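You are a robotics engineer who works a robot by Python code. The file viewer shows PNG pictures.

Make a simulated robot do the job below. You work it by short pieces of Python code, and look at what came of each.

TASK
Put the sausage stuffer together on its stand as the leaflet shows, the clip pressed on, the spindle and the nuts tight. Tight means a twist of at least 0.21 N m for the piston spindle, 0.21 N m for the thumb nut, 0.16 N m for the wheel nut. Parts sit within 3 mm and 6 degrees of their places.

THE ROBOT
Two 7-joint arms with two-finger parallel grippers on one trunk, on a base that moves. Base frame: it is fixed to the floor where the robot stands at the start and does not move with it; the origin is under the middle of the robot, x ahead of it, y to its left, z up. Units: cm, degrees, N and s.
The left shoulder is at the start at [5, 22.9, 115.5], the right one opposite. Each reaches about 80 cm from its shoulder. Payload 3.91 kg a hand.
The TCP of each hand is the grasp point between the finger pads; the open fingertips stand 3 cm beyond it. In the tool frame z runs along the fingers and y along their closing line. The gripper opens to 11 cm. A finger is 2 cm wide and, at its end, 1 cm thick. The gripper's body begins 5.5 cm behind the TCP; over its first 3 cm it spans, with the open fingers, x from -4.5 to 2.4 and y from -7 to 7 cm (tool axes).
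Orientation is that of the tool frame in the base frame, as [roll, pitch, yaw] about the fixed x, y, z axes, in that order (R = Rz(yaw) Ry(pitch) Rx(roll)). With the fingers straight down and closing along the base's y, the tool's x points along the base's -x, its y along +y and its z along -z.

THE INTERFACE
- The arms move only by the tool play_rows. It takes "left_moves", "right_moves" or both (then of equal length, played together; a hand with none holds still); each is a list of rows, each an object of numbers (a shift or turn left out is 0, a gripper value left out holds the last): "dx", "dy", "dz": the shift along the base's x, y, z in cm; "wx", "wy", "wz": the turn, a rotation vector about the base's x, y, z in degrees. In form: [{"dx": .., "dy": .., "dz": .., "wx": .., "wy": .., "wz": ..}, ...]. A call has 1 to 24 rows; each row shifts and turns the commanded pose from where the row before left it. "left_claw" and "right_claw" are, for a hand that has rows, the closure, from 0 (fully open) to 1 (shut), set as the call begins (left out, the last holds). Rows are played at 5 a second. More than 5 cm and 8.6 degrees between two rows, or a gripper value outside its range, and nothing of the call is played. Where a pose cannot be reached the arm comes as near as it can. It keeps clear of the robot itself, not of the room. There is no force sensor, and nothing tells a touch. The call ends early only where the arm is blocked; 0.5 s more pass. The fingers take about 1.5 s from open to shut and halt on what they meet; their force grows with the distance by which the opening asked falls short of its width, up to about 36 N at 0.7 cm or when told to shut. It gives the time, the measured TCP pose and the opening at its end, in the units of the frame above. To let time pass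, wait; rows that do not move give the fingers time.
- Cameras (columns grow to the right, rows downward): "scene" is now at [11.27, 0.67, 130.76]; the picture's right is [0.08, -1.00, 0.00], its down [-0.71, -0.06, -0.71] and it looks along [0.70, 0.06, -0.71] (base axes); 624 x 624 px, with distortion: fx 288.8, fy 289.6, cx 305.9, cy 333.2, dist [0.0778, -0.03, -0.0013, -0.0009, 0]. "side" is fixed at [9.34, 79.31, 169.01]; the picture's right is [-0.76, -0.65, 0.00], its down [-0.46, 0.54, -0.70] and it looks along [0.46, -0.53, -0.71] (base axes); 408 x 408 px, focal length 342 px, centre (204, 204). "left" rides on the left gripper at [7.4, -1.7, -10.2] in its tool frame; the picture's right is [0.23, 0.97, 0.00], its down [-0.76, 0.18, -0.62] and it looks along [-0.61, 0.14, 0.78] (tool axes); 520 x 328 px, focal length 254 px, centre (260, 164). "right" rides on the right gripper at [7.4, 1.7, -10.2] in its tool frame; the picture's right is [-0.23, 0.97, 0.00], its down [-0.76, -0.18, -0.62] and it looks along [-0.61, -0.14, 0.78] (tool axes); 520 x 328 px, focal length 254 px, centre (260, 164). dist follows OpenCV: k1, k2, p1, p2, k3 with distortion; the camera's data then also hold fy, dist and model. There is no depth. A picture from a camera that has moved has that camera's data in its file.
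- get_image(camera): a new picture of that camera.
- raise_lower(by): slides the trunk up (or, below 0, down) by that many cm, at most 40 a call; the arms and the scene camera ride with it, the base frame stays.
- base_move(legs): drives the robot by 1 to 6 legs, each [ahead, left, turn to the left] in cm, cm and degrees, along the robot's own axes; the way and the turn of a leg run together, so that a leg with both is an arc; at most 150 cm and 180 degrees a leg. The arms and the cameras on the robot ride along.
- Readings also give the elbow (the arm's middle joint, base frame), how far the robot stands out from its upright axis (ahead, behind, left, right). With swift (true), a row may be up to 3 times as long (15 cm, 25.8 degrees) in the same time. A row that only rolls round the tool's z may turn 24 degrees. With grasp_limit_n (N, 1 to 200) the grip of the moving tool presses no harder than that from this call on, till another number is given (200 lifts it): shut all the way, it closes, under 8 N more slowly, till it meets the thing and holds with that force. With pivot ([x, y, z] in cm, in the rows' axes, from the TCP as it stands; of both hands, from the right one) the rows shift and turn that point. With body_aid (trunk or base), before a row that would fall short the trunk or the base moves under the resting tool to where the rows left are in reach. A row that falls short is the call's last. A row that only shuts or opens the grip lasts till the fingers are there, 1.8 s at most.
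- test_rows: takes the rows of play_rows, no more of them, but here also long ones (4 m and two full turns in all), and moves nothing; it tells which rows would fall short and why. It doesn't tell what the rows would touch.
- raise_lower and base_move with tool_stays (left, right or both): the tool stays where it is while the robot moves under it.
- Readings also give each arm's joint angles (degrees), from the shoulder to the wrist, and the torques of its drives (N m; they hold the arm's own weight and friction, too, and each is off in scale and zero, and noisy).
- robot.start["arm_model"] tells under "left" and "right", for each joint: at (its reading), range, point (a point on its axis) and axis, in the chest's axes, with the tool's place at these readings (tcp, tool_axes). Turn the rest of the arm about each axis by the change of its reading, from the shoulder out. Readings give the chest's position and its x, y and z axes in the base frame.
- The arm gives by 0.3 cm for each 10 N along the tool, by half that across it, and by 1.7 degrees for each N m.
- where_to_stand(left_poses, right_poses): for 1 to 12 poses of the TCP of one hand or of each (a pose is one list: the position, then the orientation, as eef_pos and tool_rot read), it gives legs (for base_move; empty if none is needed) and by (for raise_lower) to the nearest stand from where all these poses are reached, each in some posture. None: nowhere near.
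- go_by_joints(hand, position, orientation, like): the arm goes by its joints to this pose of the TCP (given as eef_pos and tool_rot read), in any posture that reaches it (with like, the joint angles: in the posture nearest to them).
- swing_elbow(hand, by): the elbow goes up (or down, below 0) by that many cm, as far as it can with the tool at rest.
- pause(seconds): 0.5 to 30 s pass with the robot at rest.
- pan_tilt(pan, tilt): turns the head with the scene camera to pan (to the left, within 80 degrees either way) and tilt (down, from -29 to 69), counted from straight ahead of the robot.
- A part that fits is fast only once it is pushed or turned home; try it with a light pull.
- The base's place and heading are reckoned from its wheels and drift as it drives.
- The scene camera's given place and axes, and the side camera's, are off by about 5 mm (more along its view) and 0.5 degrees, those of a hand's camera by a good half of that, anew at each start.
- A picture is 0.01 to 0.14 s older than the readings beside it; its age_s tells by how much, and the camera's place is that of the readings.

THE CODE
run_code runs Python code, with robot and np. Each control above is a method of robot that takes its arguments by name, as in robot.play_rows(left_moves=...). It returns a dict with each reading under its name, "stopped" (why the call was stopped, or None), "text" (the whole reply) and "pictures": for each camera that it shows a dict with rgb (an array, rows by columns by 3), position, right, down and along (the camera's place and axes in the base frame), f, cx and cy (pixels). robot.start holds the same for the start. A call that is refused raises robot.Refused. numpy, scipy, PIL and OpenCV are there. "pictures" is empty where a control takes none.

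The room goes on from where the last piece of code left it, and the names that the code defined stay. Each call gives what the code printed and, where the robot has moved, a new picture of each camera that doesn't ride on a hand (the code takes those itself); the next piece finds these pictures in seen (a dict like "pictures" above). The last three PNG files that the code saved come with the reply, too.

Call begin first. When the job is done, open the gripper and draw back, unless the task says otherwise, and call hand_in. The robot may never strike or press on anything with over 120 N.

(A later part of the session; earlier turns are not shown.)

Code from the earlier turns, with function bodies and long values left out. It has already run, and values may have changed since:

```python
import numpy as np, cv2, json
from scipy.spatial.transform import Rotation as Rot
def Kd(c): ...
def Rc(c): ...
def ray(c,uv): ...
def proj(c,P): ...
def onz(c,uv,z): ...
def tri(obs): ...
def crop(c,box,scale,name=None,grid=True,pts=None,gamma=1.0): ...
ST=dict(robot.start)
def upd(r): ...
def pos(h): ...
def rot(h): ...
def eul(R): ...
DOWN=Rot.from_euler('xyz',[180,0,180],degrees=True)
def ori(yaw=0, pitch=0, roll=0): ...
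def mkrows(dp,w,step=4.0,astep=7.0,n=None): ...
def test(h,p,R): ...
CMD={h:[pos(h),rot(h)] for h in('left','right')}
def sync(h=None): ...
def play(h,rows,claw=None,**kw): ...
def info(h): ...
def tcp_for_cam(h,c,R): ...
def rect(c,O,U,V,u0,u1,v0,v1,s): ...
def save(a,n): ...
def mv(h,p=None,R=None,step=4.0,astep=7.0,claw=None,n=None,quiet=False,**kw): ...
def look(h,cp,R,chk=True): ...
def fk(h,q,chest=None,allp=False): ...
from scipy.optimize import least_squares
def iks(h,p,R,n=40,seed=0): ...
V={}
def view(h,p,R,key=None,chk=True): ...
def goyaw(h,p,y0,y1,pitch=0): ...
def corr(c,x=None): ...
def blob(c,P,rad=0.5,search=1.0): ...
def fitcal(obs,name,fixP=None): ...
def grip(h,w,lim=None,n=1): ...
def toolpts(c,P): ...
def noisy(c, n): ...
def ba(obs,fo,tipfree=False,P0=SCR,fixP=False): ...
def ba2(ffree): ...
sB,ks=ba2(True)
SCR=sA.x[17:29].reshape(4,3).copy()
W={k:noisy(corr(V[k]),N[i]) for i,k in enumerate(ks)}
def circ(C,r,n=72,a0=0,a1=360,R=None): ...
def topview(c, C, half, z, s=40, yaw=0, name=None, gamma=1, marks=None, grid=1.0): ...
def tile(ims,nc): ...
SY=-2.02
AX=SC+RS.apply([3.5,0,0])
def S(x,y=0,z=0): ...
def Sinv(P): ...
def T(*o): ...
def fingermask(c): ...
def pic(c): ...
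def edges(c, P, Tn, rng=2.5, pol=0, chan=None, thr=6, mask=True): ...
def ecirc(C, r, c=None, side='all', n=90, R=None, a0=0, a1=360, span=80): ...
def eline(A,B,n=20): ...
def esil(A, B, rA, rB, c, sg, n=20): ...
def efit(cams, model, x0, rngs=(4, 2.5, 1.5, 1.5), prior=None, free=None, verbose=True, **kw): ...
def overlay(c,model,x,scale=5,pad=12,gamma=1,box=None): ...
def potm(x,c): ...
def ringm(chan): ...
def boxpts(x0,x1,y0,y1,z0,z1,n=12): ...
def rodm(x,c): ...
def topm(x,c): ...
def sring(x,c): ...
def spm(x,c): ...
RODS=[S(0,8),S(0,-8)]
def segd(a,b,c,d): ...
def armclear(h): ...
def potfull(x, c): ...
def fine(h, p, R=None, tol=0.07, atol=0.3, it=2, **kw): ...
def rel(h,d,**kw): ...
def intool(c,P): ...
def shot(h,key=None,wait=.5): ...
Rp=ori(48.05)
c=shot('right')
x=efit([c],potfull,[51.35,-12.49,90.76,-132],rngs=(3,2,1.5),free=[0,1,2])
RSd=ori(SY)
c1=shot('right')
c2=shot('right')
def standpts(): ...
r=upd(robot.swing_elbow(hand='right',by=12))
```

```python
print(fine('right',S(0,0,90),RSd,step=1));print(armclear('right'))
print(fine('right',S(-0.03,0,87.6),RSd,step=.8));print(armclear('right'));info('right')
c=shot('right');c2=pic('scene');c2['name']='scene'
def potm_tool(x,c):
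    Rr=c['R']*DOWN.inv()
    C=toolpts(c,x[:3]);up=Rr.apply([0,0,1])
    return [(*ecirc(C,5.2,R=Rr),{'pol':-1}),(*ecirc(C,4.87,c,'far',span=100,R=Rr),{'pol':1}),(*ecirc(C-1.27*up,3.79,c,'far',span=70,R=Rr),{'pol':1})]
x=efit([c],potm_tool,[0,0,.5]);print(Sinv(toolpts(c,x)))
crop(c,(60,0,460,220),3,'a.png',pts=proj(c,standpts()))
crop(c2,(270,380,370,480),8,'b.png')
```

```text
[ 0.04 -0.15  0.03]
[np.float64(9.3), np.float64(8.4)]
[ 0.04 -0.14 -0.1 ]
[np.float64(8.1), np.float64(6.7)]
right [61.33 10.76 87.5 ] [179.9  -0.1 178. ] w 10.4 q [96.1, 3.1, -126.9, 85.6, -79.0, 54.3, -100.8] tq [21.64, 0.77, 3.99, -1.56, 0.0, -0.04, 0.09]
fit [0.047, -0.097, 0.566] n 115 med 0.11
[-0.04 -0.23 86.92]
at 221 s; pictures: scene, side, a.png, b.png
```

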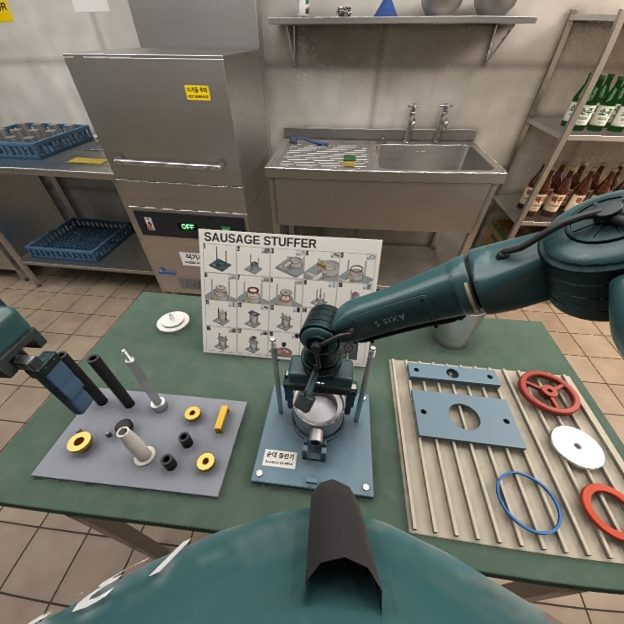

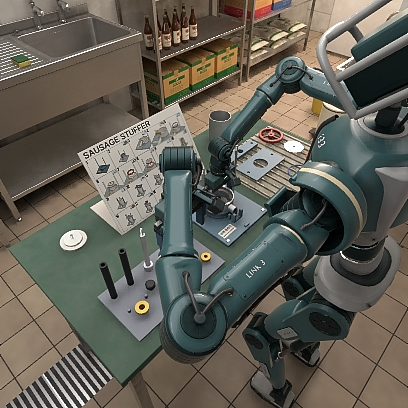

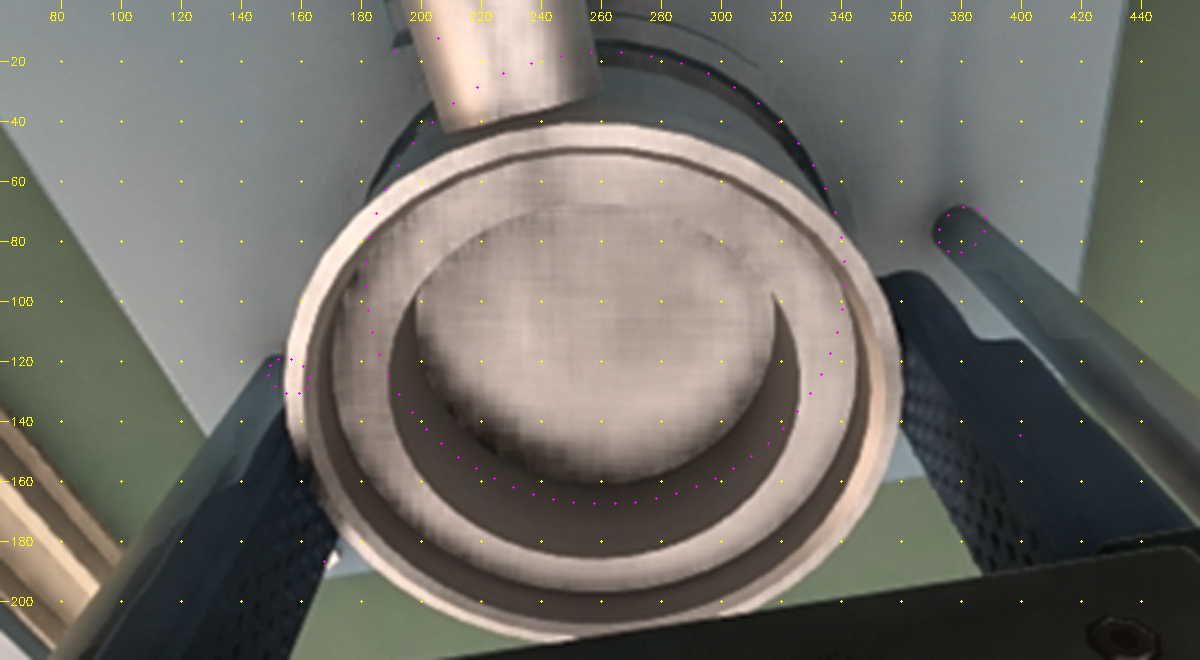

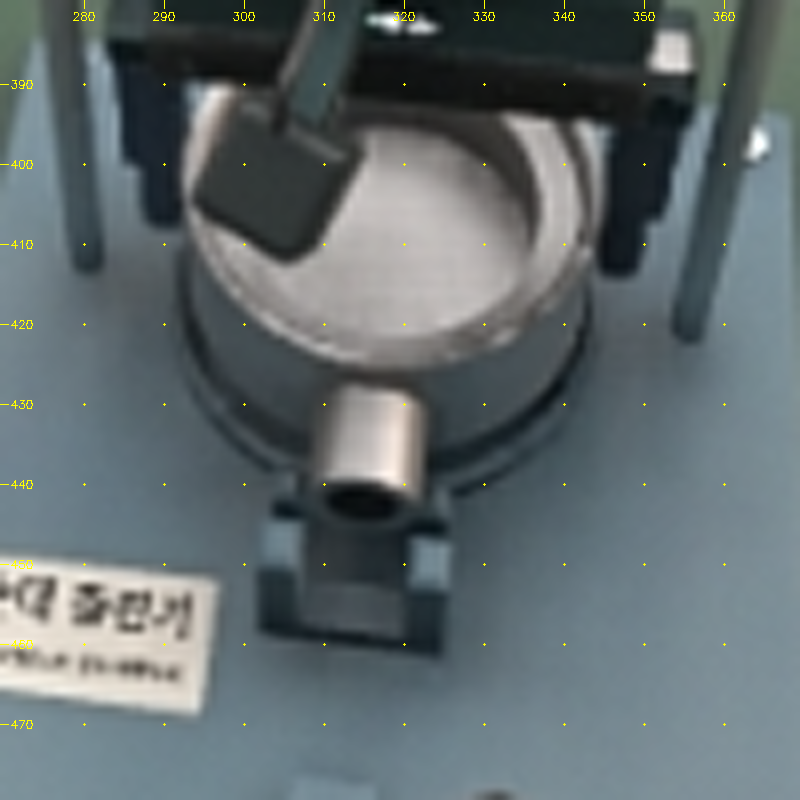

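```python
def platem(x,c):
    xa,xb,y,z,lx0,lx1,ly0,ly1=x[:8];out=[];q=Sinv(c['position'])
    if q[0]<xb-1: out.append(eline(S(xb,-y,z),S(xb,y,z),30))
    if q[0]>xa+1: out.append(eline(S(xa,y,z),S(xa,-y,z),30))
    if q[1]<y-1: out.append(eline(S(xb,y,z),S(xa,y,z),30))
    if q[1]>-y+1: out.append(eline(S(xa,-y,z),S(xb,-y,z),30))
    for a,b in(((lx0,ly0),(lx1,ly0)),((lx1,ly0),(lx1,ly1)),((lx1,ly1),(lx0,ly1)),((lx0,ly1),(lx0,ly0))): out.append((*eline(S(*a,x[8]),S(*b,x[8]),10),{'pol':-1,'thr':20}))
    return out
cs=[W[k] for k in ks]
xpl=efit(cs,platem,[-13.9,6.9,10.9,81.2,-11.1,-8.1,3.3,9.5,81.2],rngs=(3,2,1.5))
RODZ=[82,101]
def standm(c):
    out=platem(xpl,c)
    for r in RODS: out+=[esil(r+[0,0,RODZ[0]],r+[0,0,RODZ[1]],.475,.475,c,sg,30) for sg in(-1,1)]
    return out
def loc(c,model=standm,sig=(.07,.07,.07,.13,.13,.13),rngs=(2.5,1.5,1.2),occl=None,verbose=True):
    n=np.zeros(6);sig=np.array(sig);M=model(c)
    for rg in rngs:
        cc=noisy(c,n);E=[edges(cc,m[0],m[1],rg,**(m[2] if len(m)>2 else {})) for m in M]
        if occl is not None: E=[(q,nr,ok&~occl(q)) for q,nr,ok in E]
        B=[(j,blob(cc,SCR[j],search=.35)) for j in range(4)] if model is standm else [];B=[(j,b[0]) for j,b in B if b and b[2]>.72]
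        def f(n):
            cc=noisy(c,n)
            r=[((proj(cc,m[0][ok])-q[ok])*nr[ok]).sum(1)/.6 for m,(q,nr,ok) in zip(M,E) if ok.any()]
            r+=[(proj(cc,SCR[j])-b)/.2 for j,b in B]
            return np.concatenate(r+[np.repeat(n/sig/2,4)])
        s=least_squares(f,n,loss='cauchy',f_scale=.8);n=s.x
    d=noisy(c,n);d['tcp']=c['tcp']+n[:3];d['R']=Rot.from_rotvec(n[3:],degrees=True)*c['R'];d['n']=n;d.pop('raw',None)
    d['_m']=c['_m'] if '_m' in c else fingermask(c)
    if verbose: print('loc',np.round(n,2),'n',len(s.fun)-24,'scr',len(B),'tcp',Sinv(d['tcp']))
    return d
def occ_disc(c,C,r,z0,z1):
    hull=cv2.convexHull(proj(c,np.vstack([circ([*C[:2],z0],r),circ([*C[:2],z1],r)])).astype(np.float32))
    return lambda q:np.array([cv2.pointPolygonTest(hull,(float(a),float(b)),True)>-2 for a,b in q])
d=loc(c,occl=occ_disc(c,c['tcp'],5.2,82.5,87));print(Sinv(toolpts(d,x)))
save(overlay(d,lambda x,c:standm(c),None,2.5,box=(0,0,520,220)),'a.png')
```

```text
fit [-13.87, 6.888, 10.916, 81.133, -11.128, -8.067, 3.272, 9.526, 81.282] n 2434 med 0.12
loc [ 0.11  0.14  0.08 -0.08 -0.01  0.21] n 46 scr 0 tcp [ 0.11  0.01 87.57]
[ 0.06 -0.08 87.01]
at 221 s; pictures: a.png
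```

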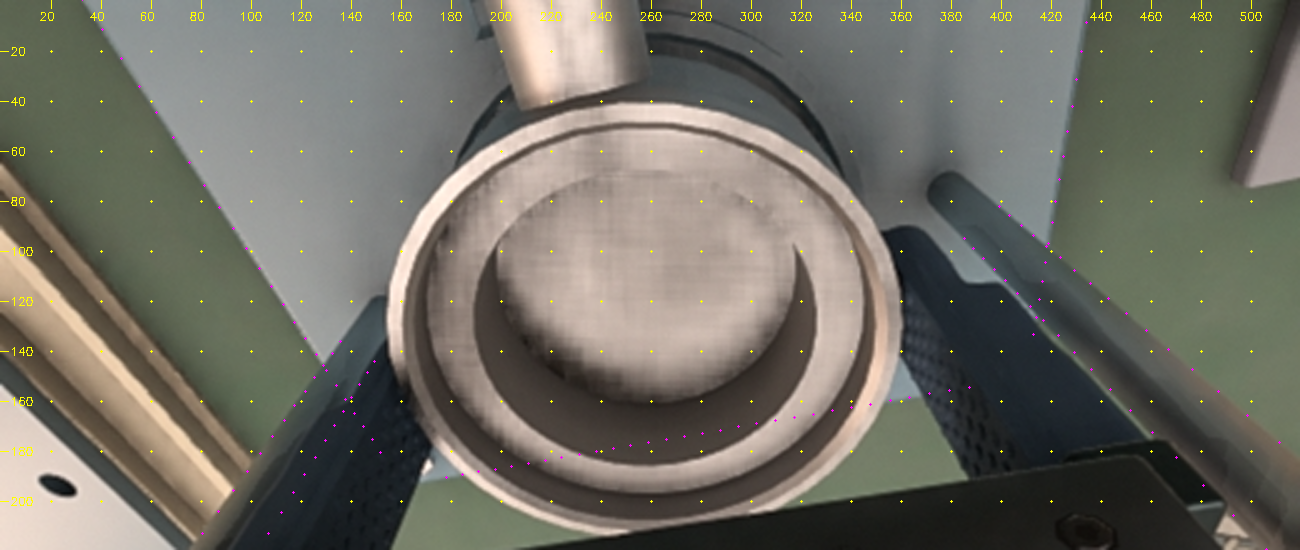

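```python
def tq(h): return np.array(ST[h+'_joint torques'])
def rep(h): print('cmd',Sinv(CMD[h][0]),'meas',Sinv(pos(h)),'dR',(rot(h)*CMD[h][1].inv()).as_rotvec(degrees=True),'w',ST[h+'_width'],'tq',tq(h))
rep('right')
rel('right',[-.04,.07,0])
for dz in(-.5,-.4,-.3,-.25,-.2):
    rel('right',[0,0,dz],n=2);rep('right')
c=shot('right');d=loc(c,occl=occ_disc(c,c['tcp'],5.2,81.5,86));x=efit([c],potm_tool,[0,0,.5]);print(Sinv(toolpts(d,x)))
crop(d,(60,0,460,220),3,'a.png',pts=proj(d,standpts()))
```

```text
cmd [-0.11 -0.15 87.38] meas [ 0.01 -0.13 87.49] dR [0.23 0.27 0.04] w 10.4 tq [22.05  1.24  4.29 -1.92  0.09  0.04  0.04]
cmd [-0.16 -0.09 86.88] meas [-0.07 -0.04 87.11] dR [0.23 0.27 0.04] w 10.4 tq [20.9   0.17  4.36 -1.67  0.25  0.18  0.  ]
cmd [-0.16 -0.09 86.48] meas [ 0.03 -0.1  86.65] dR [0.23 0.27 0.04] w 10.4 tq [21.36  0.04  4.25 -1.94  0.21  0.13 -0.02]
cmd [-0.16 -0.09 86.18] meas [-0.01 -0.05 86.38] dR [0.23 0.27 0.04] w 10.4 tq [20.99  0.36  4.31 -1.89  0.   -0.02  0.  ]
cmd [-0.16 -0.09 85.93] meas [-0.17 -0.16 86.16] dR [ 0.23  0.17 -0.06] w 10.4 tq [20.23  0.69  3.68 -1.21  0.18 -0.16  0.07]
cmd [-0.16 -0.09 85.73] meas [-0.16 -0.15 86.16] dR [ 0.23  0.17 -0.06] w 10.4 tq [16.26  0.1   3.12 -1.61  0.01 -0.13 -0.14]
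loc [ 0.01  0.11  0.14 -0.    0.02  0.05] n 41 scr 0 tcp [-0.16 -0.04 86.3 ]
fit [-0.057, -0.009, 0.611] n 114 med 0.14
[-0.1  -0.05 85.69]
at 225 s; pictures: scene, side, a.png
```

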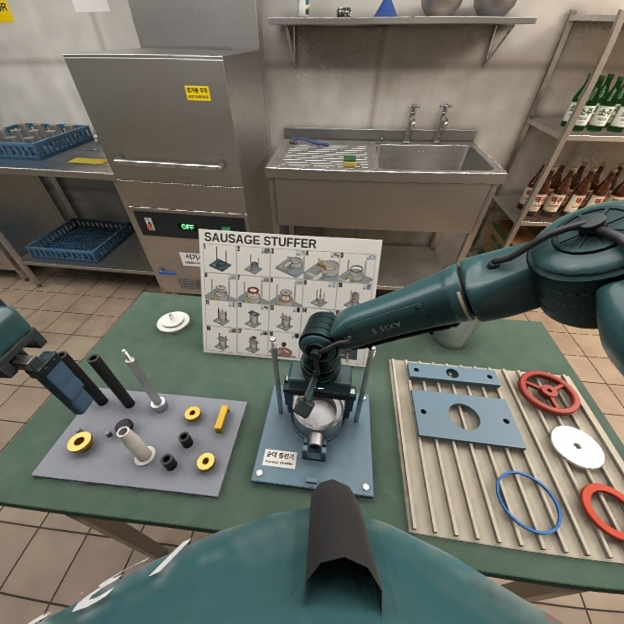

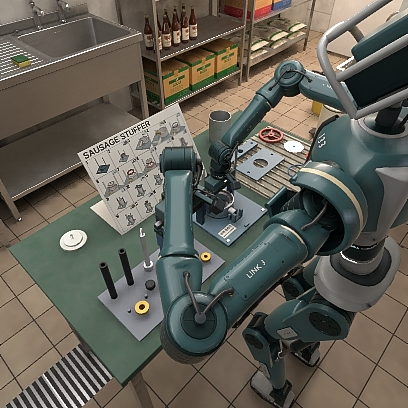

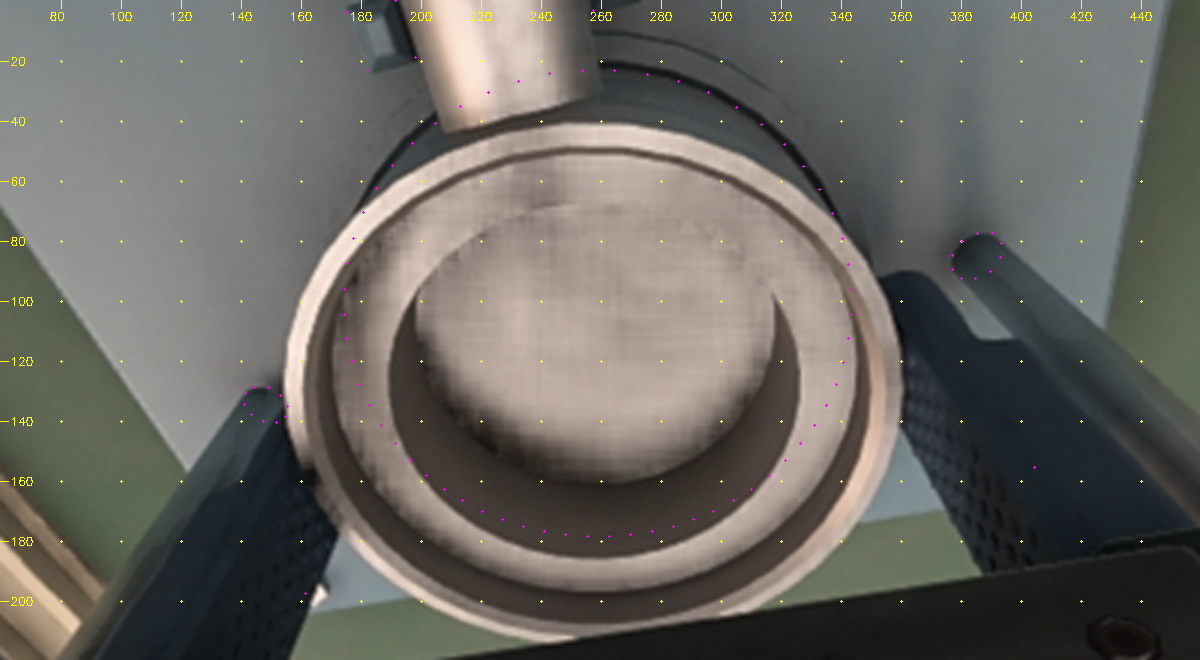

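```python
rel('right',[0,0,.25]);grip('right',10.95,lim=200);rep('right')
rel('right',[0.1,0,6],step=1.5);grip('right',9)
mv('right',S(-9,0,92),RSd,step=2,quiet=True);grip('right',11)
c=shot('right');d1=loc(c,occl=occ_disc(c,AX,5.3,81.5,86));W['k1']=d1
x=efit([d1],potfull,[*AX[:2],85.6,178]);print(Sinv(x[:3]),x[3]-180-SY)
mv('right',S(-11,0,89),RSd,step=2,quiet=True)
c=shot('right');d2=loc(c,occl=occ_disc(c,AX,5.3,81.5,86));W['k2']=d2
save(tile([overlay(d1,potfull,x,4,pad=40),crop(d2,(210,60,330,190),6,gamma=.8)],2),'a.png')
```

```text
cmd [-0.16 -0.09 85.98] meas [-0.14 -0.11 86.16] dR [ 0.23  0.27 -0.06] w 11.0 tq [19.06  0.26  3.39 -1.05 -0.02 -0.08  0.08]
loc [-0.05 -0.03  0.03 -0.05  0.05  0.03] n 103 scr 1 tcp [-9.21  0.04 92.35]
fit [61.067, 10.848, 85.821, 178.049] n 128 med 0.11
[-0.25 -0.06 85.82] 0.06925042866801734
loc [ 0.07 -0.04 -0.09  0.07 -0.01  0.02] n 62 scr 2 tcp [-10.98  -0.    89.29]
at 233 s; pictures: scene, side, a.png
```

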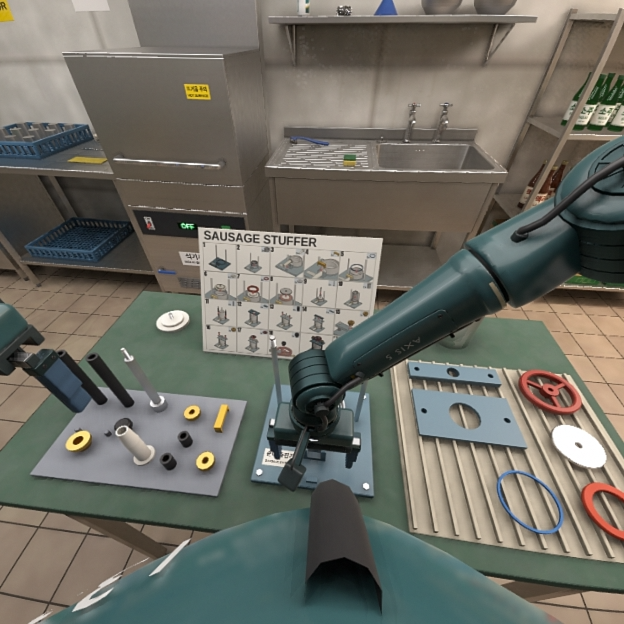

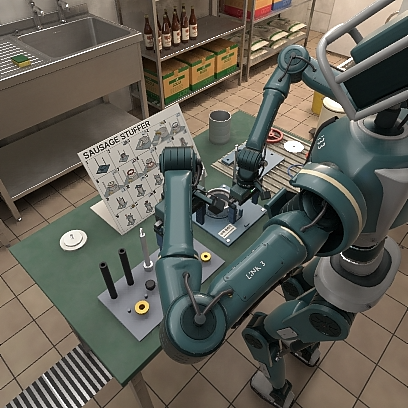

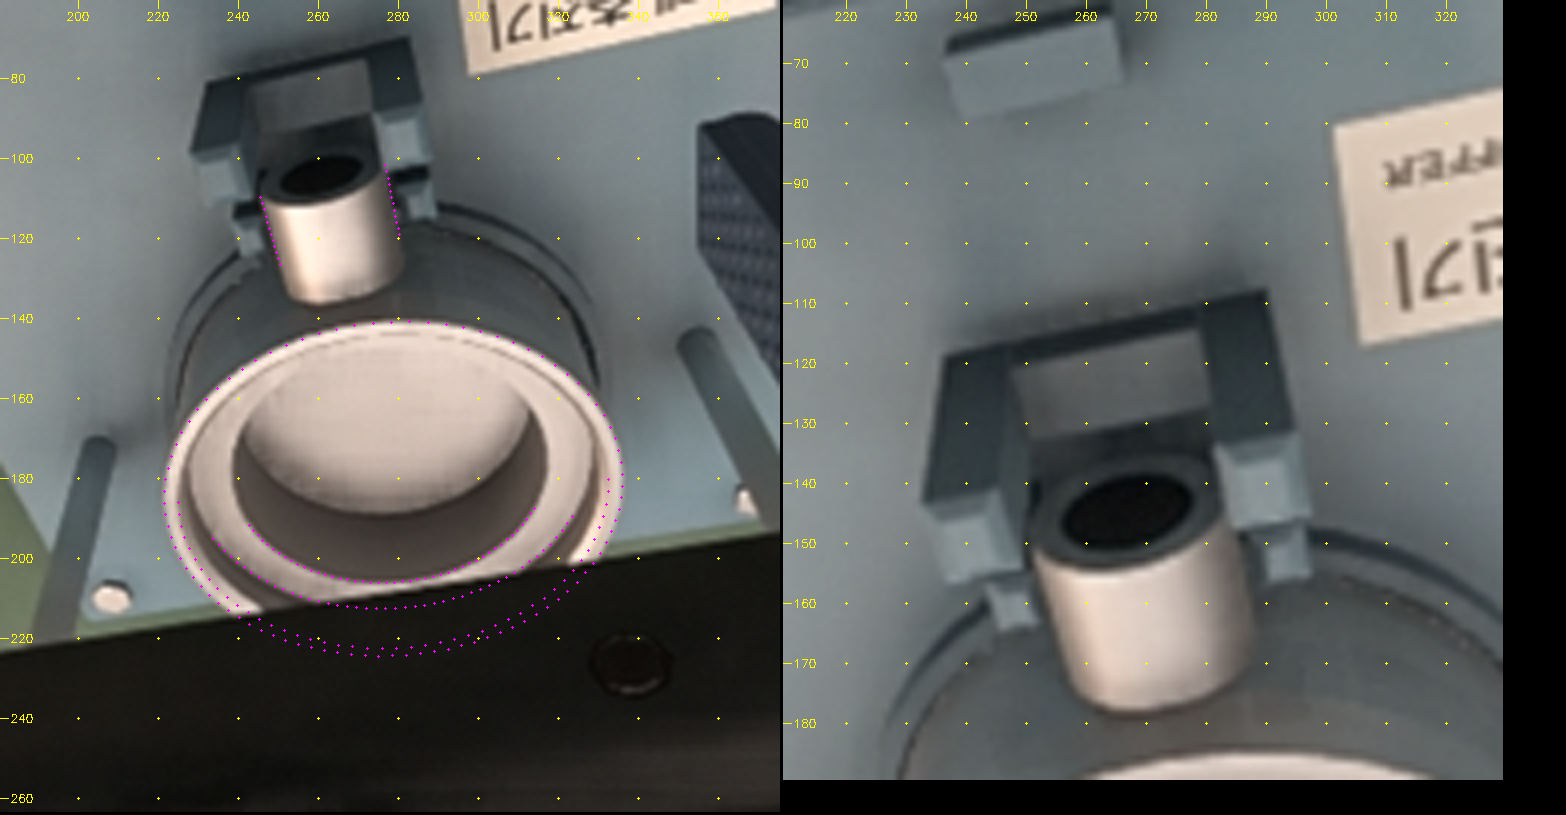

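```python
mv('right',S(-11,0,93),RSd,step=2,quiet=True);grip('right',8)
goyaw('right',S(-10.5,3,93),SY,-90+SY)
mv('right',S(-9.7,3.5,89.5),ori(-90+SY),quiet=True);print(armclear('right'))
c=shot('right');d1=loc(c,occl=occ_disc(c,AX,5.3,81.5,86));W['k3']=d1
mv('right',S(-10,6.5,89),ori(-90+SY),quiet=True);print(armclear('right'))
c=shot('right');d2=loc(c,occl=occ_disc(c,AX,5.3,81.5,86));W['k4']=d2
mv('right',S(-11,3,94),ori(-90+SY),quiet=True)
goyaw('right',S(-11,-8,97),-90+SY,0)
mv('right',[48,-15,102],ori(),quiet=True)
ims=[]
for d in(d1,d2):
    u=proj(d,S(-8,0,83));ims.append(crop(d,np.r_[u-50,u+50],7,gamma=.7))
save(tile(ims,2),'a.png')
save(tile([topview(d,S(-8),4,z,80,SY,gamma=.7) for d,z in((d1,84.7),(d2,84.7))],2),'b.png')
```

```text
[np.float64(11.3), np.float64(14.3)]
loc [ 0.13  0.01  0.09 -0.03 -0.04 -0.05] n 70 scr 0 tcp [-9.56  3.44 89.79]
[np.float64(10.5), np.float64(14.9)]
loc [ 0.3  -0.07 -0.04 -0.02  0.18 -0.04] n 100 scr 0 tcp [-9.46  6.39 89.39]
at 248 s; pictures: scene, side, a.png, b.png
```

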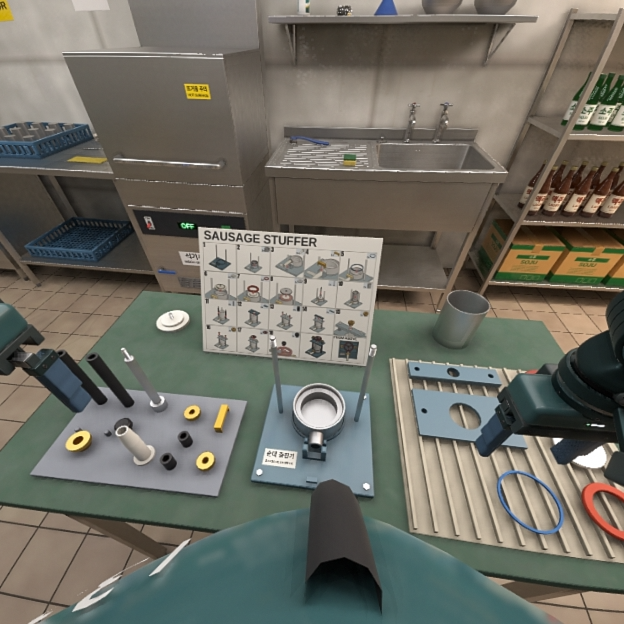

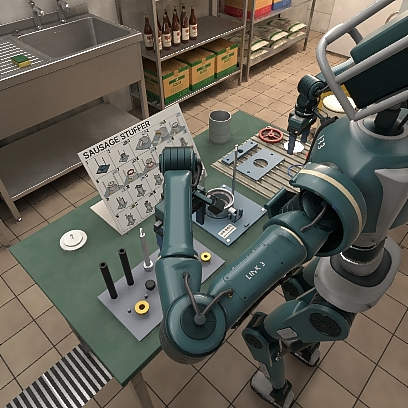

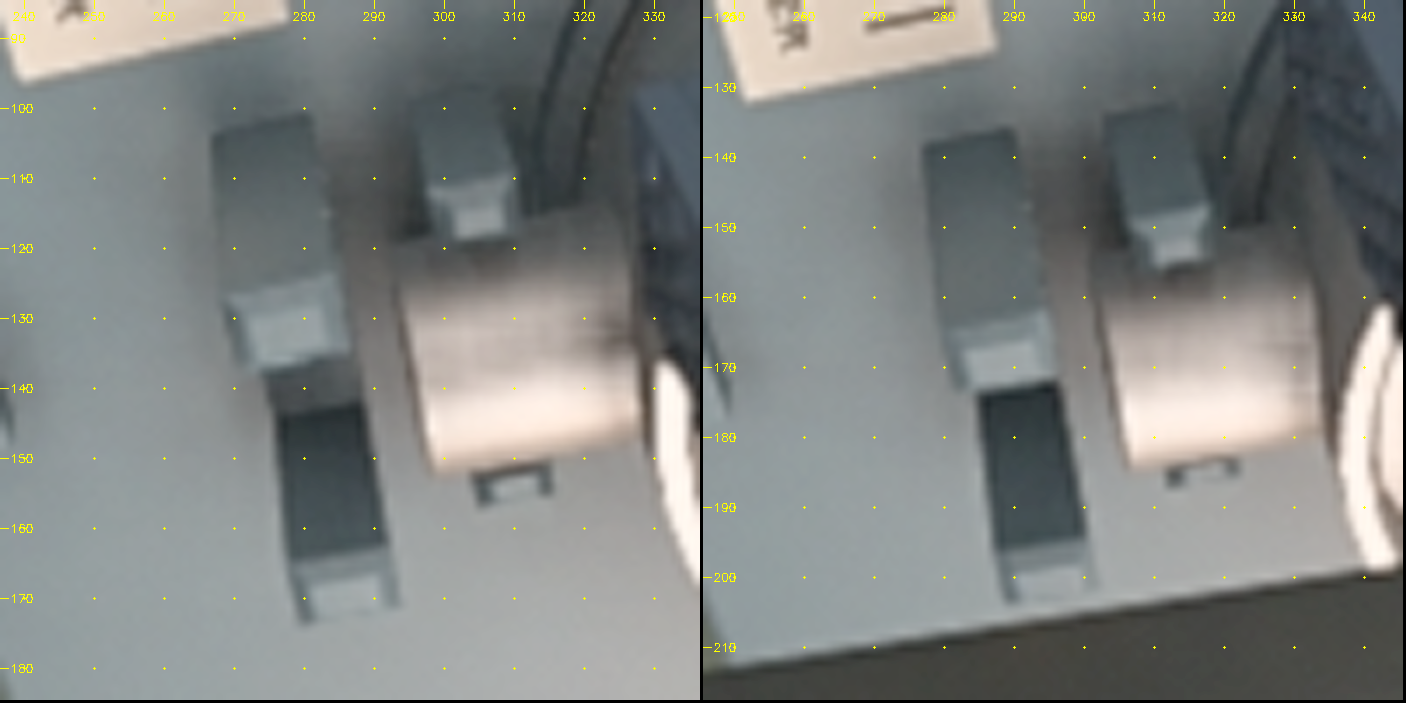

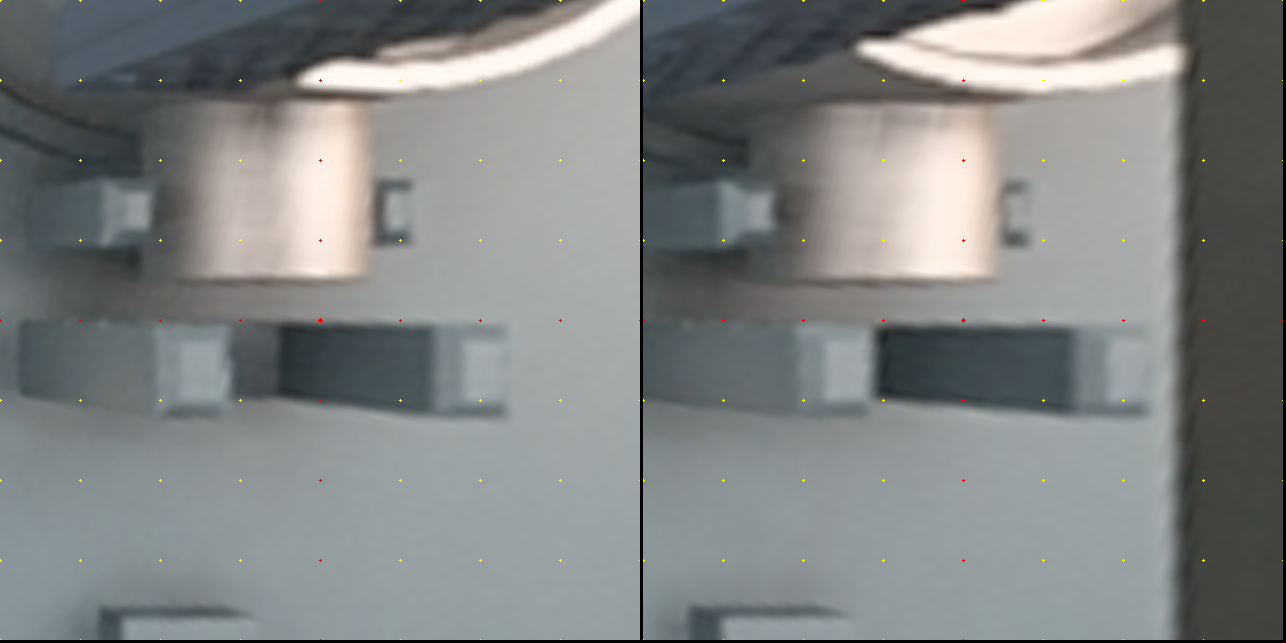

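```python
def vw(h,p,R,key):
    c=view(h,p,R,key)
    if c is not None: W[key]=corr(c);return W[key]
mv('left',[46,44,104],ori(),quiet=True)
vw('left',[46,44,98],ori(0,0),'n1')
vw('left',[47,33,94],ori(0,0),'n2')
vw('left',[48,33,97],ori(45,0),'n3')
vw('left',[49,35,98],ori(90,0),'n4')
mv('left',[50,36,104],ori(90,0),quiet=True)
vw('left',[53,46,104],ori(90,0),'n5')
vw('left',[56,42,104],ori(135,0),'n6')
vw('left',[60,38,104],ori(180,0),'n7')
goyaw('left',[48,46,104],180,0)
vw('left',[47,54,100],ori(-20,0),'n8')
vw('left',[47,50,99],ori(-35,0),'n9')
mv('left',[46,44,104],ori(),quiet=True)
save(tile([W[f'n{i}']['rgb'][:210] for i in range(1,10)],3),'a.png')
crop(W['n1'],(60,0,460,210),3,'b.png')
```

```text
left hand would fall short: row 8 (row 8: joint 7 at its end (1 is at the shoulder); short by 1.1 cm and 3.0 degrees; another posture of the arm reaches the last pose; with body_aid the robot looks for a place from which the rows are in reach)
left hand would fall short: row 7, 8 (row 7: joint 7 at its end (1 is at the shoulder); short by 0.8 cm and 4.0 degrees; another posture of the arm reaches the last pose; with body_aid the robot looks for a place from which the rows are in reach)
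Traceback (most recent call last):
  File "code38", line 18, in <module>
    save(tile([W[f'n{i}']['rgb'][:210] for i in range(1,10)],3),'a.png')
               ~^^^^^^^^^
KeyError: 'n8'
at 272 s; pictures: scene, side
```

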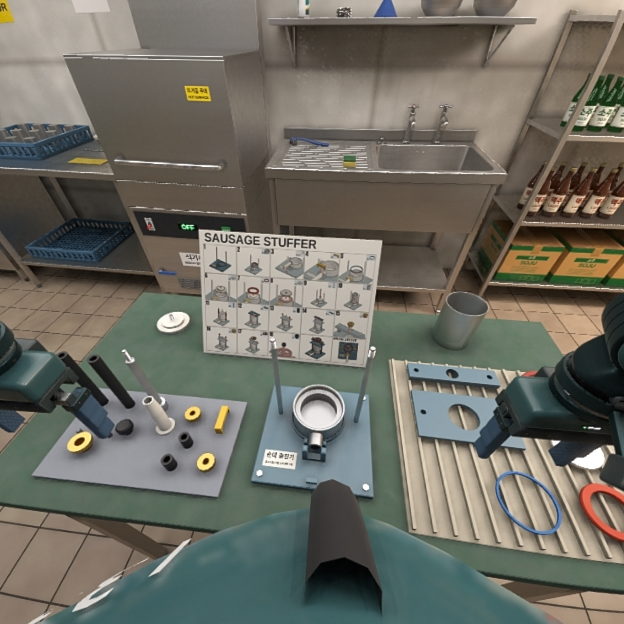

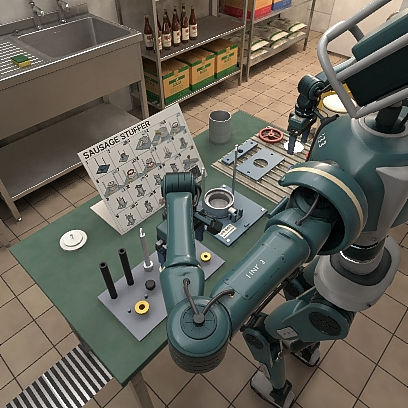

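```python
save(tile([cv2.resize(W[f'n{i}']['rgb'][:220],None,fx=1.5,fy=1.5) for i in range(1,8)]+[cv2.resize(V['m3']['rgb'][:220],None,fx=1.5,fy=1.5)],2),'a.png')
c=pic('scene');save(tile([crop(V['sc0'],(20,330,260,500),3.5),crop(c,(20,330,260,500),3.5)],2),'b.png')
info('left');print(ST['left_elbow'])
```

```text
left [ 46.12  44.31 103.73] [179.8   0.2 179.9] w 11.02 q [95.4, 92.1, -93.1, 137.4, -88.7, 91.7, -135.1] tq [5.12, -0.53, 5.34, -0.35, 0.07, 0.03, -0.1]
[23.55, 63.77, 121.75]
at 272 s; pictures: a.png, b.png
```

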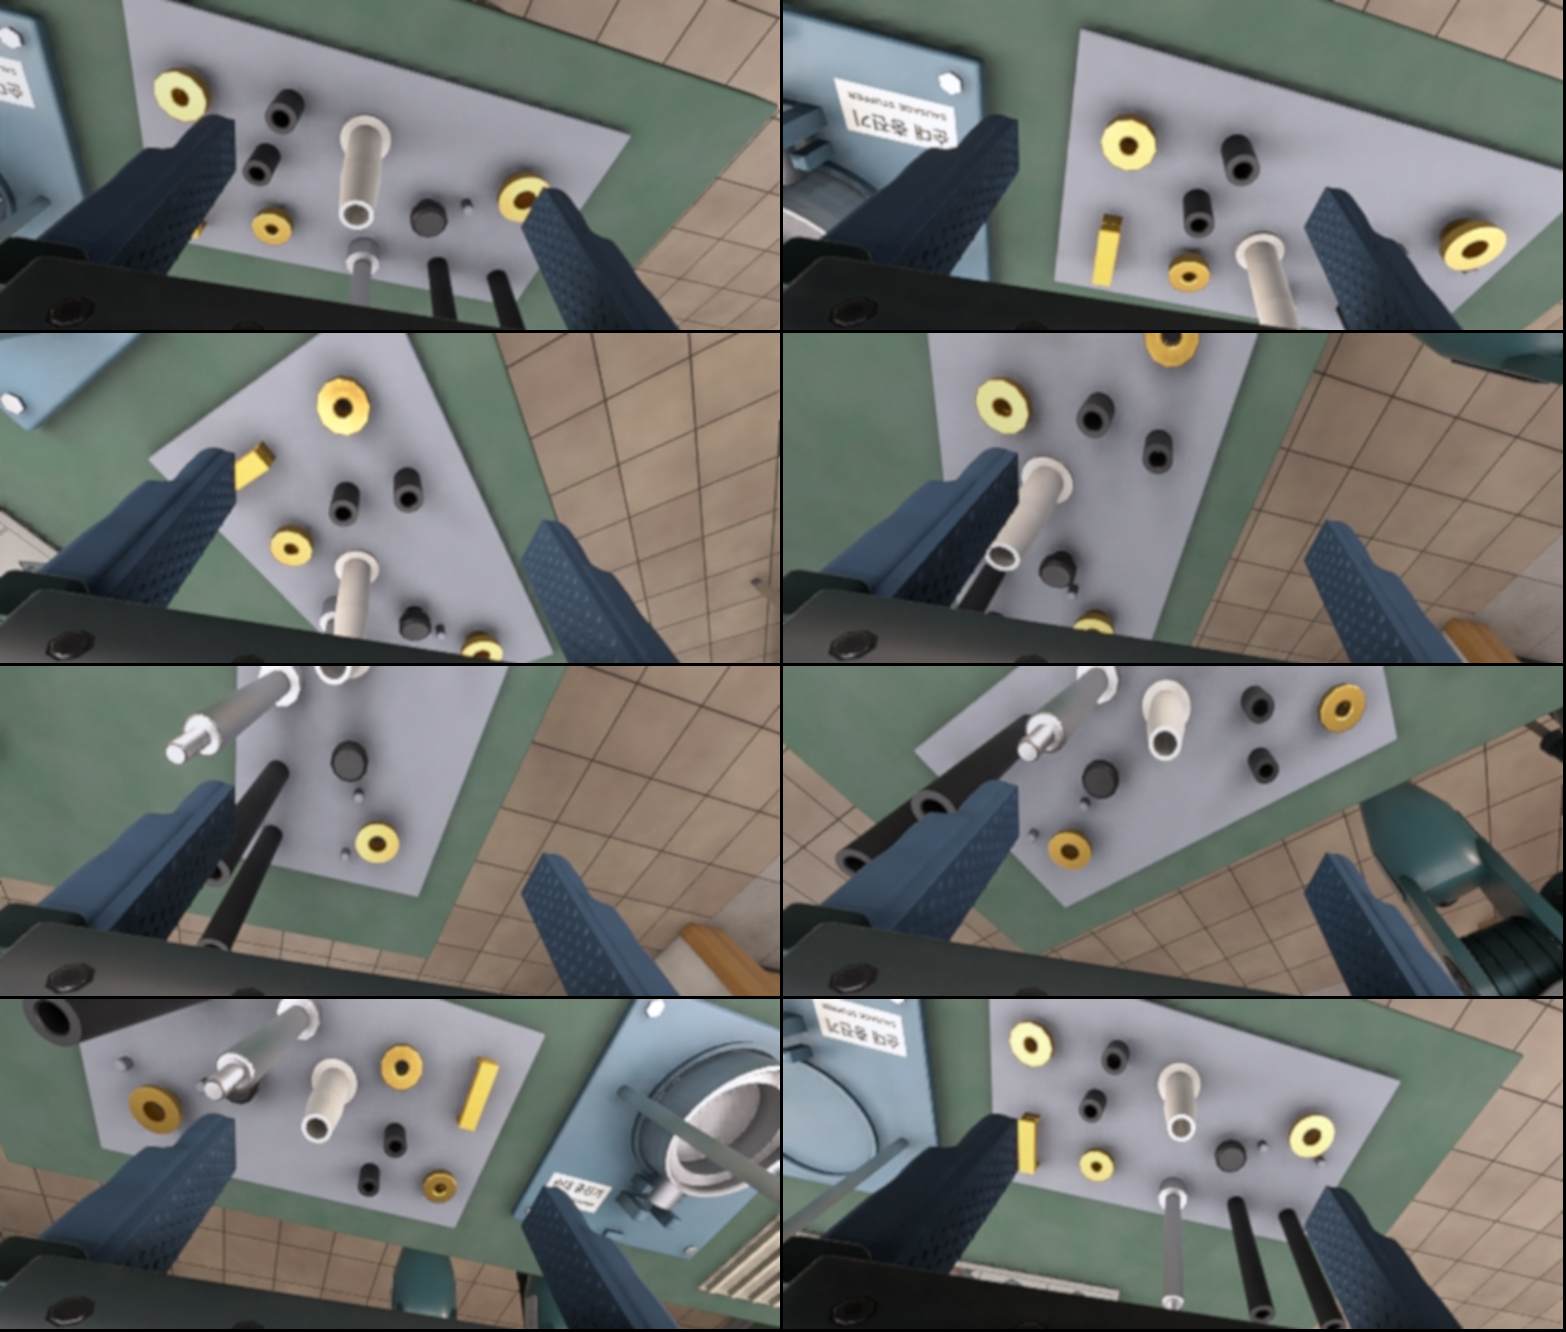

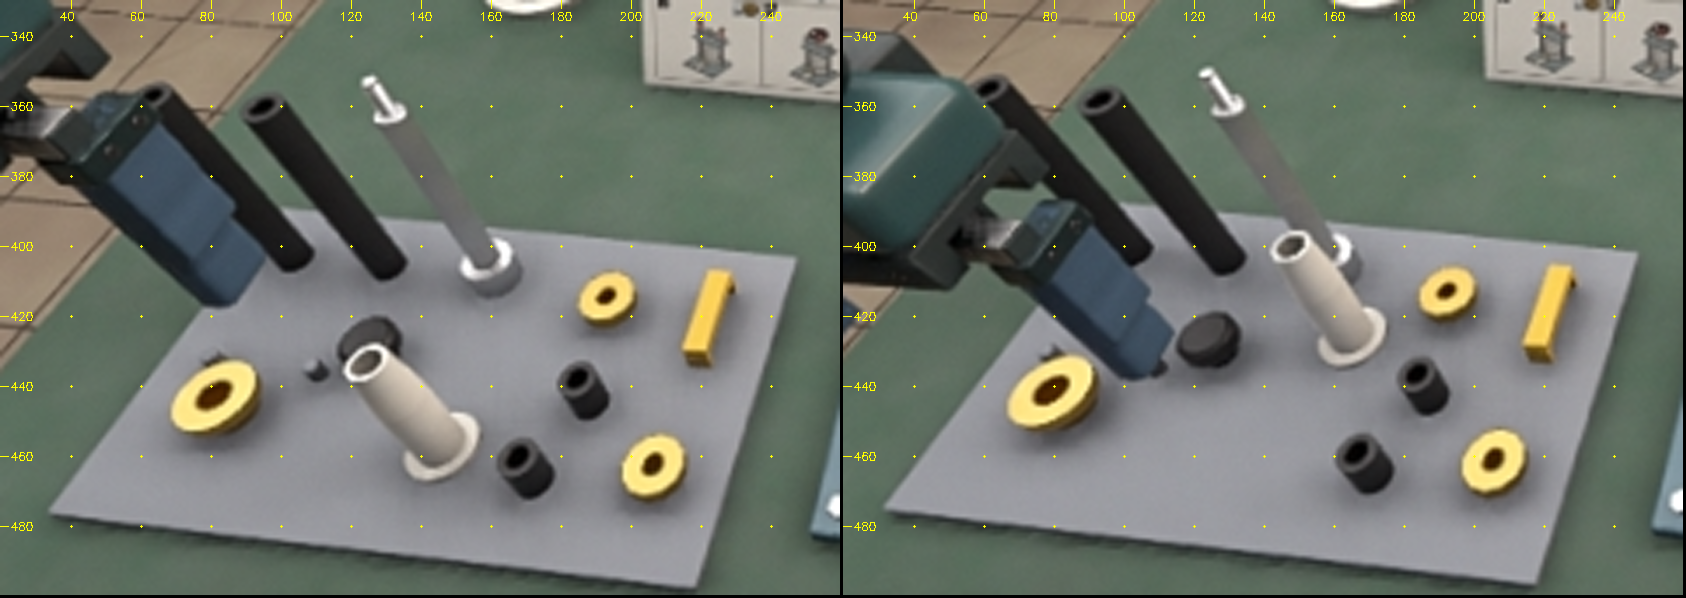

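```python
def px(k,u,v,col,row): return (k,((u-783*col)/1.5,(v-333*row)/1.5))
for n,o in [('nozzle top',[px('n4',1002,555,1,1),px('n6',1164,742,1,2),px('n7',317,1127,0,3)]),
 ('nozzle top old',[px('n1',356,213,0,0),px('m3',1181,1127,1,3)]),
 ('spindle top',[px('n5',176,753,0,2),px('n6',1028,748,1,2),px('n7',214,1088,0,3)]),
 ('nut1',[px('n1',180,96,0,0),px('n2',1128,145,1,0),px('n3',343,407,0,1),px('n6',1343,707,1,2),px('n7',440,1188,0,3)]),
 ('nut2',[px('n1',271,229,0,0),px('n2',1189,276,1,0),px('n3',291,549,0,1),px('n4',1002,407,1,1),px('n7',402,1067,0,3)]),
 ('sp1',[px('n1',282,120,0,0),px('n2',1242,170,1,0),px('n3',408,499,0,1),px('n4',1157,459,1,1),px('n6',1266,771,1,2),px('n7',369,1186,0,3)]),
 ('sp2',[px('n1',257,172,0,0),px('n2',1199,224,1,0),px('n3',344,512,0,1),px('n4',1094,421,1,1),px('n6',1260,708,1,2),px('n7',395,1147,0,3)]),
 ('bush',[px('n2',1477,250,1,0),px('n5',377,844,0,2),px('n6',1070,852,1,2),px('n7',154,1111,0,3)]),
 ('wnut',[px('n1',429,222,0,0),px('n3',415,628,0,1),px('n4',1056,573,1,1),px('n5',349,764,0,2),px('n6',1101,781,1,2)]),
 ('sleeve1',[px('n5',217,872,0,2),px('n6',932,806,1,2),px('n7',52,1018,0,3),px('m3',1262,1313,1,3)]),
 ('sleeve2',[px('n5',213,946,0,2),px('n6',855,860,1,2)]),
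 ('peg',[px('n1',467,208,0,0),px('n5',358,797,0,2),px('n6',1084,806,1,2)])]:
    print(n,*T(*o))
def nozm(x,c):
    C=x[:2]
    return [(*ecirc([*C,x[2]],x[3],n=40),{'pol':-1}),(*ecirc([*C,x[4]],x[5],c,'near',n=50,span=100),{'pol':-1})]+[esil([*C,x[4]+1],[*C,x[2]],x[6],x[3],c,sg,20) for sg in(-1,1)]
P=T(px('n4',1002,555,1,1),px('n6',1164,742,1,2),px('n7',317,1127,0,3))[0]
cs=[W[k] for k in('n2','n3','n4','n6','n7')]
xn=efit(cs,nozm,[*P,.85,81.1,1.85,1.2],rngs=(3,2,1.5))
save(tile([overlay(c,nozm,xn,6,gamma=1.5) for c in cs],5),'a.png')
```

```text
nozzle top [57.06 42.01 90.72] [0.3, 0.1, 0.3]
nozzle top old [50.83 43.02 90.66] [0.9, 0.7]
spindle top [61.34 44.89 99.22] [0.9, 0.3, 1.0]
nut1 [50.26 30.94 82.34] [1.2, 1.5, 0.9, 0.9, 0.4]
nut2 [59.6  37.09 82.41] [0.2, 0.9, 0.7, 1.0, 0.8]
sp1 [49.66 37.59 83.77] [1.6, 0.7, 1.3, 1.0, 1.0, 0.9]
sp2 [53.82 36.19 83.72] [0.7, 1.4, 1.4, 1.0, 0.3, 0.4]
bush [52.1  55.38 83.35] [2.8, 0.5, 0.5, 1.6]
wnut [55.62 49.16 82.95] [0.6, 0.7, 0.2, 0.9, 1.1]
sleeve1 [61.49 51.95 96.15] [2.6, 3.6, 1.5, 1.1]
sleeve2 [61.93 58.02 95.92] [1.0, 1.3]
peg [54.43 52.11 81.86] [0.3, 0.8, 0.6]
fit [57.037, 41.996, 90.862, 0.931, 81.421, 1.812, 1.451] n 321 med 0.28
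at 272 s; pictures: none, as the robot has not moved
```

View /workdir/runs/start0/a.png

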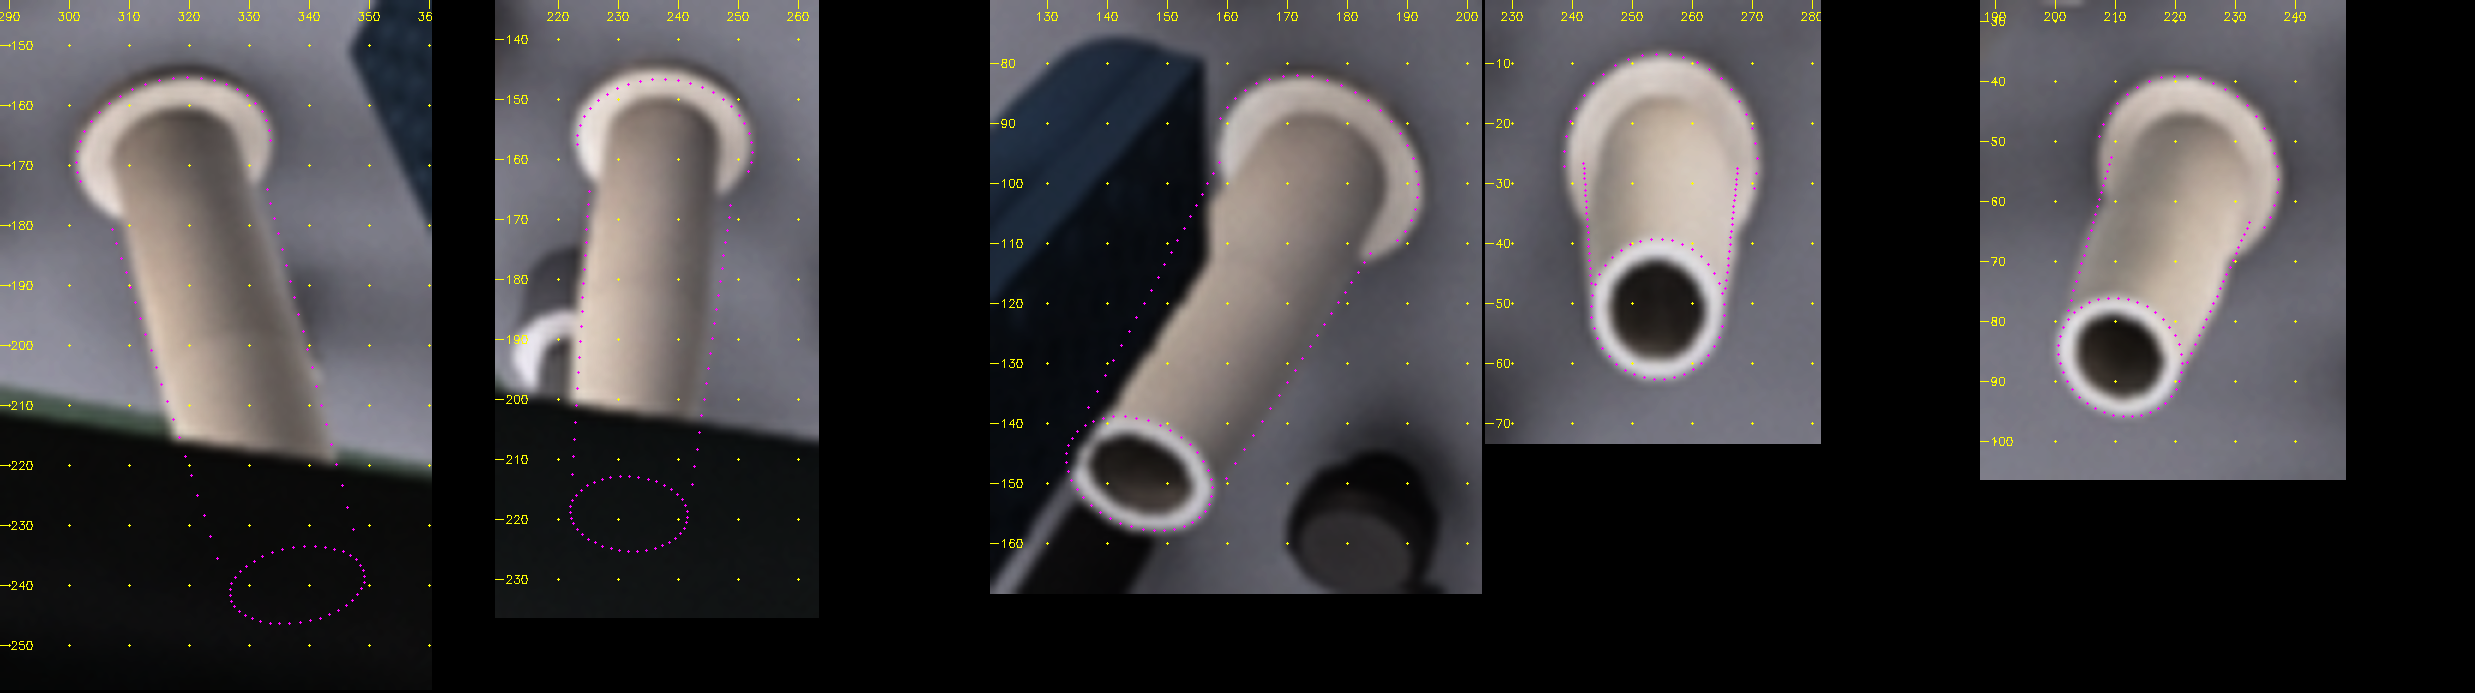

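```python
def trows(h,way,step=4,astep=7):
    # test a chain of waypoints from the commanded pose
    p0,R0=CMD[h];rows=[]
    for p,R in way:
        p=np.array(p,float);rows+=mkrows(p-p0,(R*R0.inv()).as_rotvec(degrees=True),n=max(1,24//len(way)));p0,R0=p,R
    return robot.test_rows(**{h+'_moves':rows})['text']
NZ=np.array([57.04,42.0,85.1])
for psi in(0,-20,-35):
    R1=ori(180+psi,-65);g=NZ-R1.apply([0,0,2.1]);pre=g-R1.apply([0,0,6])
    print(psi,g,trows('left',[([48,44,104],ori(80)),([48,44,104],ori(180+psi)),(pre+[0,0,8],ori(180+psi,-50)),(pre,R1),(g,R1),(g+[-3,0,8],R1)]))
R2=ori(SY,25);g2=S(-11.8,0,83.2)-R2.apply([0,0,2.1])
print(g2,trows('left',[([48,28,104],ori(0)),(g2+[0,0,10],R2),(g2,R2)]))
```

```text
0 [55.14 42.   85.99] left hand would fall short: row 10, 11, 12, 13, 14, 15, 16, 17, 18, 19, 20, 21, 22, 23, 24 (row 10: joint 4 at its end (1 is at the shoulder); short by 1.0 cm and 6.0 degrees; another posture of the arm reaches the last pose; with body_aid the robot looks for a place from which the rows are in reach)
-20 [55.25 42.65 85.99] left hand would fall short: row 14, 15, 16, 17, 18, 19, 20, 21, 22, 23, 24 (row 14: joint 3, 5 at its end (1 is at the shoulder); short by 0.3 cm and 1.0 degrees; another posture of the arm reaches the last pose; with body_aid the robot looks for a place from which the rows are in reach)
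-35 [55.48 43.09 85.99] left hand would fall short: row 17, 18, 19, 20, 21, 22 (row 17: joint 3, 7 at its end (1 is at the shoulder); short by 0.9 cm and 0.0 degrees; another posture of the arm reaches the last pose; with body_aid the robot looks for a place from which the rows are in reach)
[48.64 11.34 85.1 ] every row is in reach
at 272 s; pictures: scene, side
```

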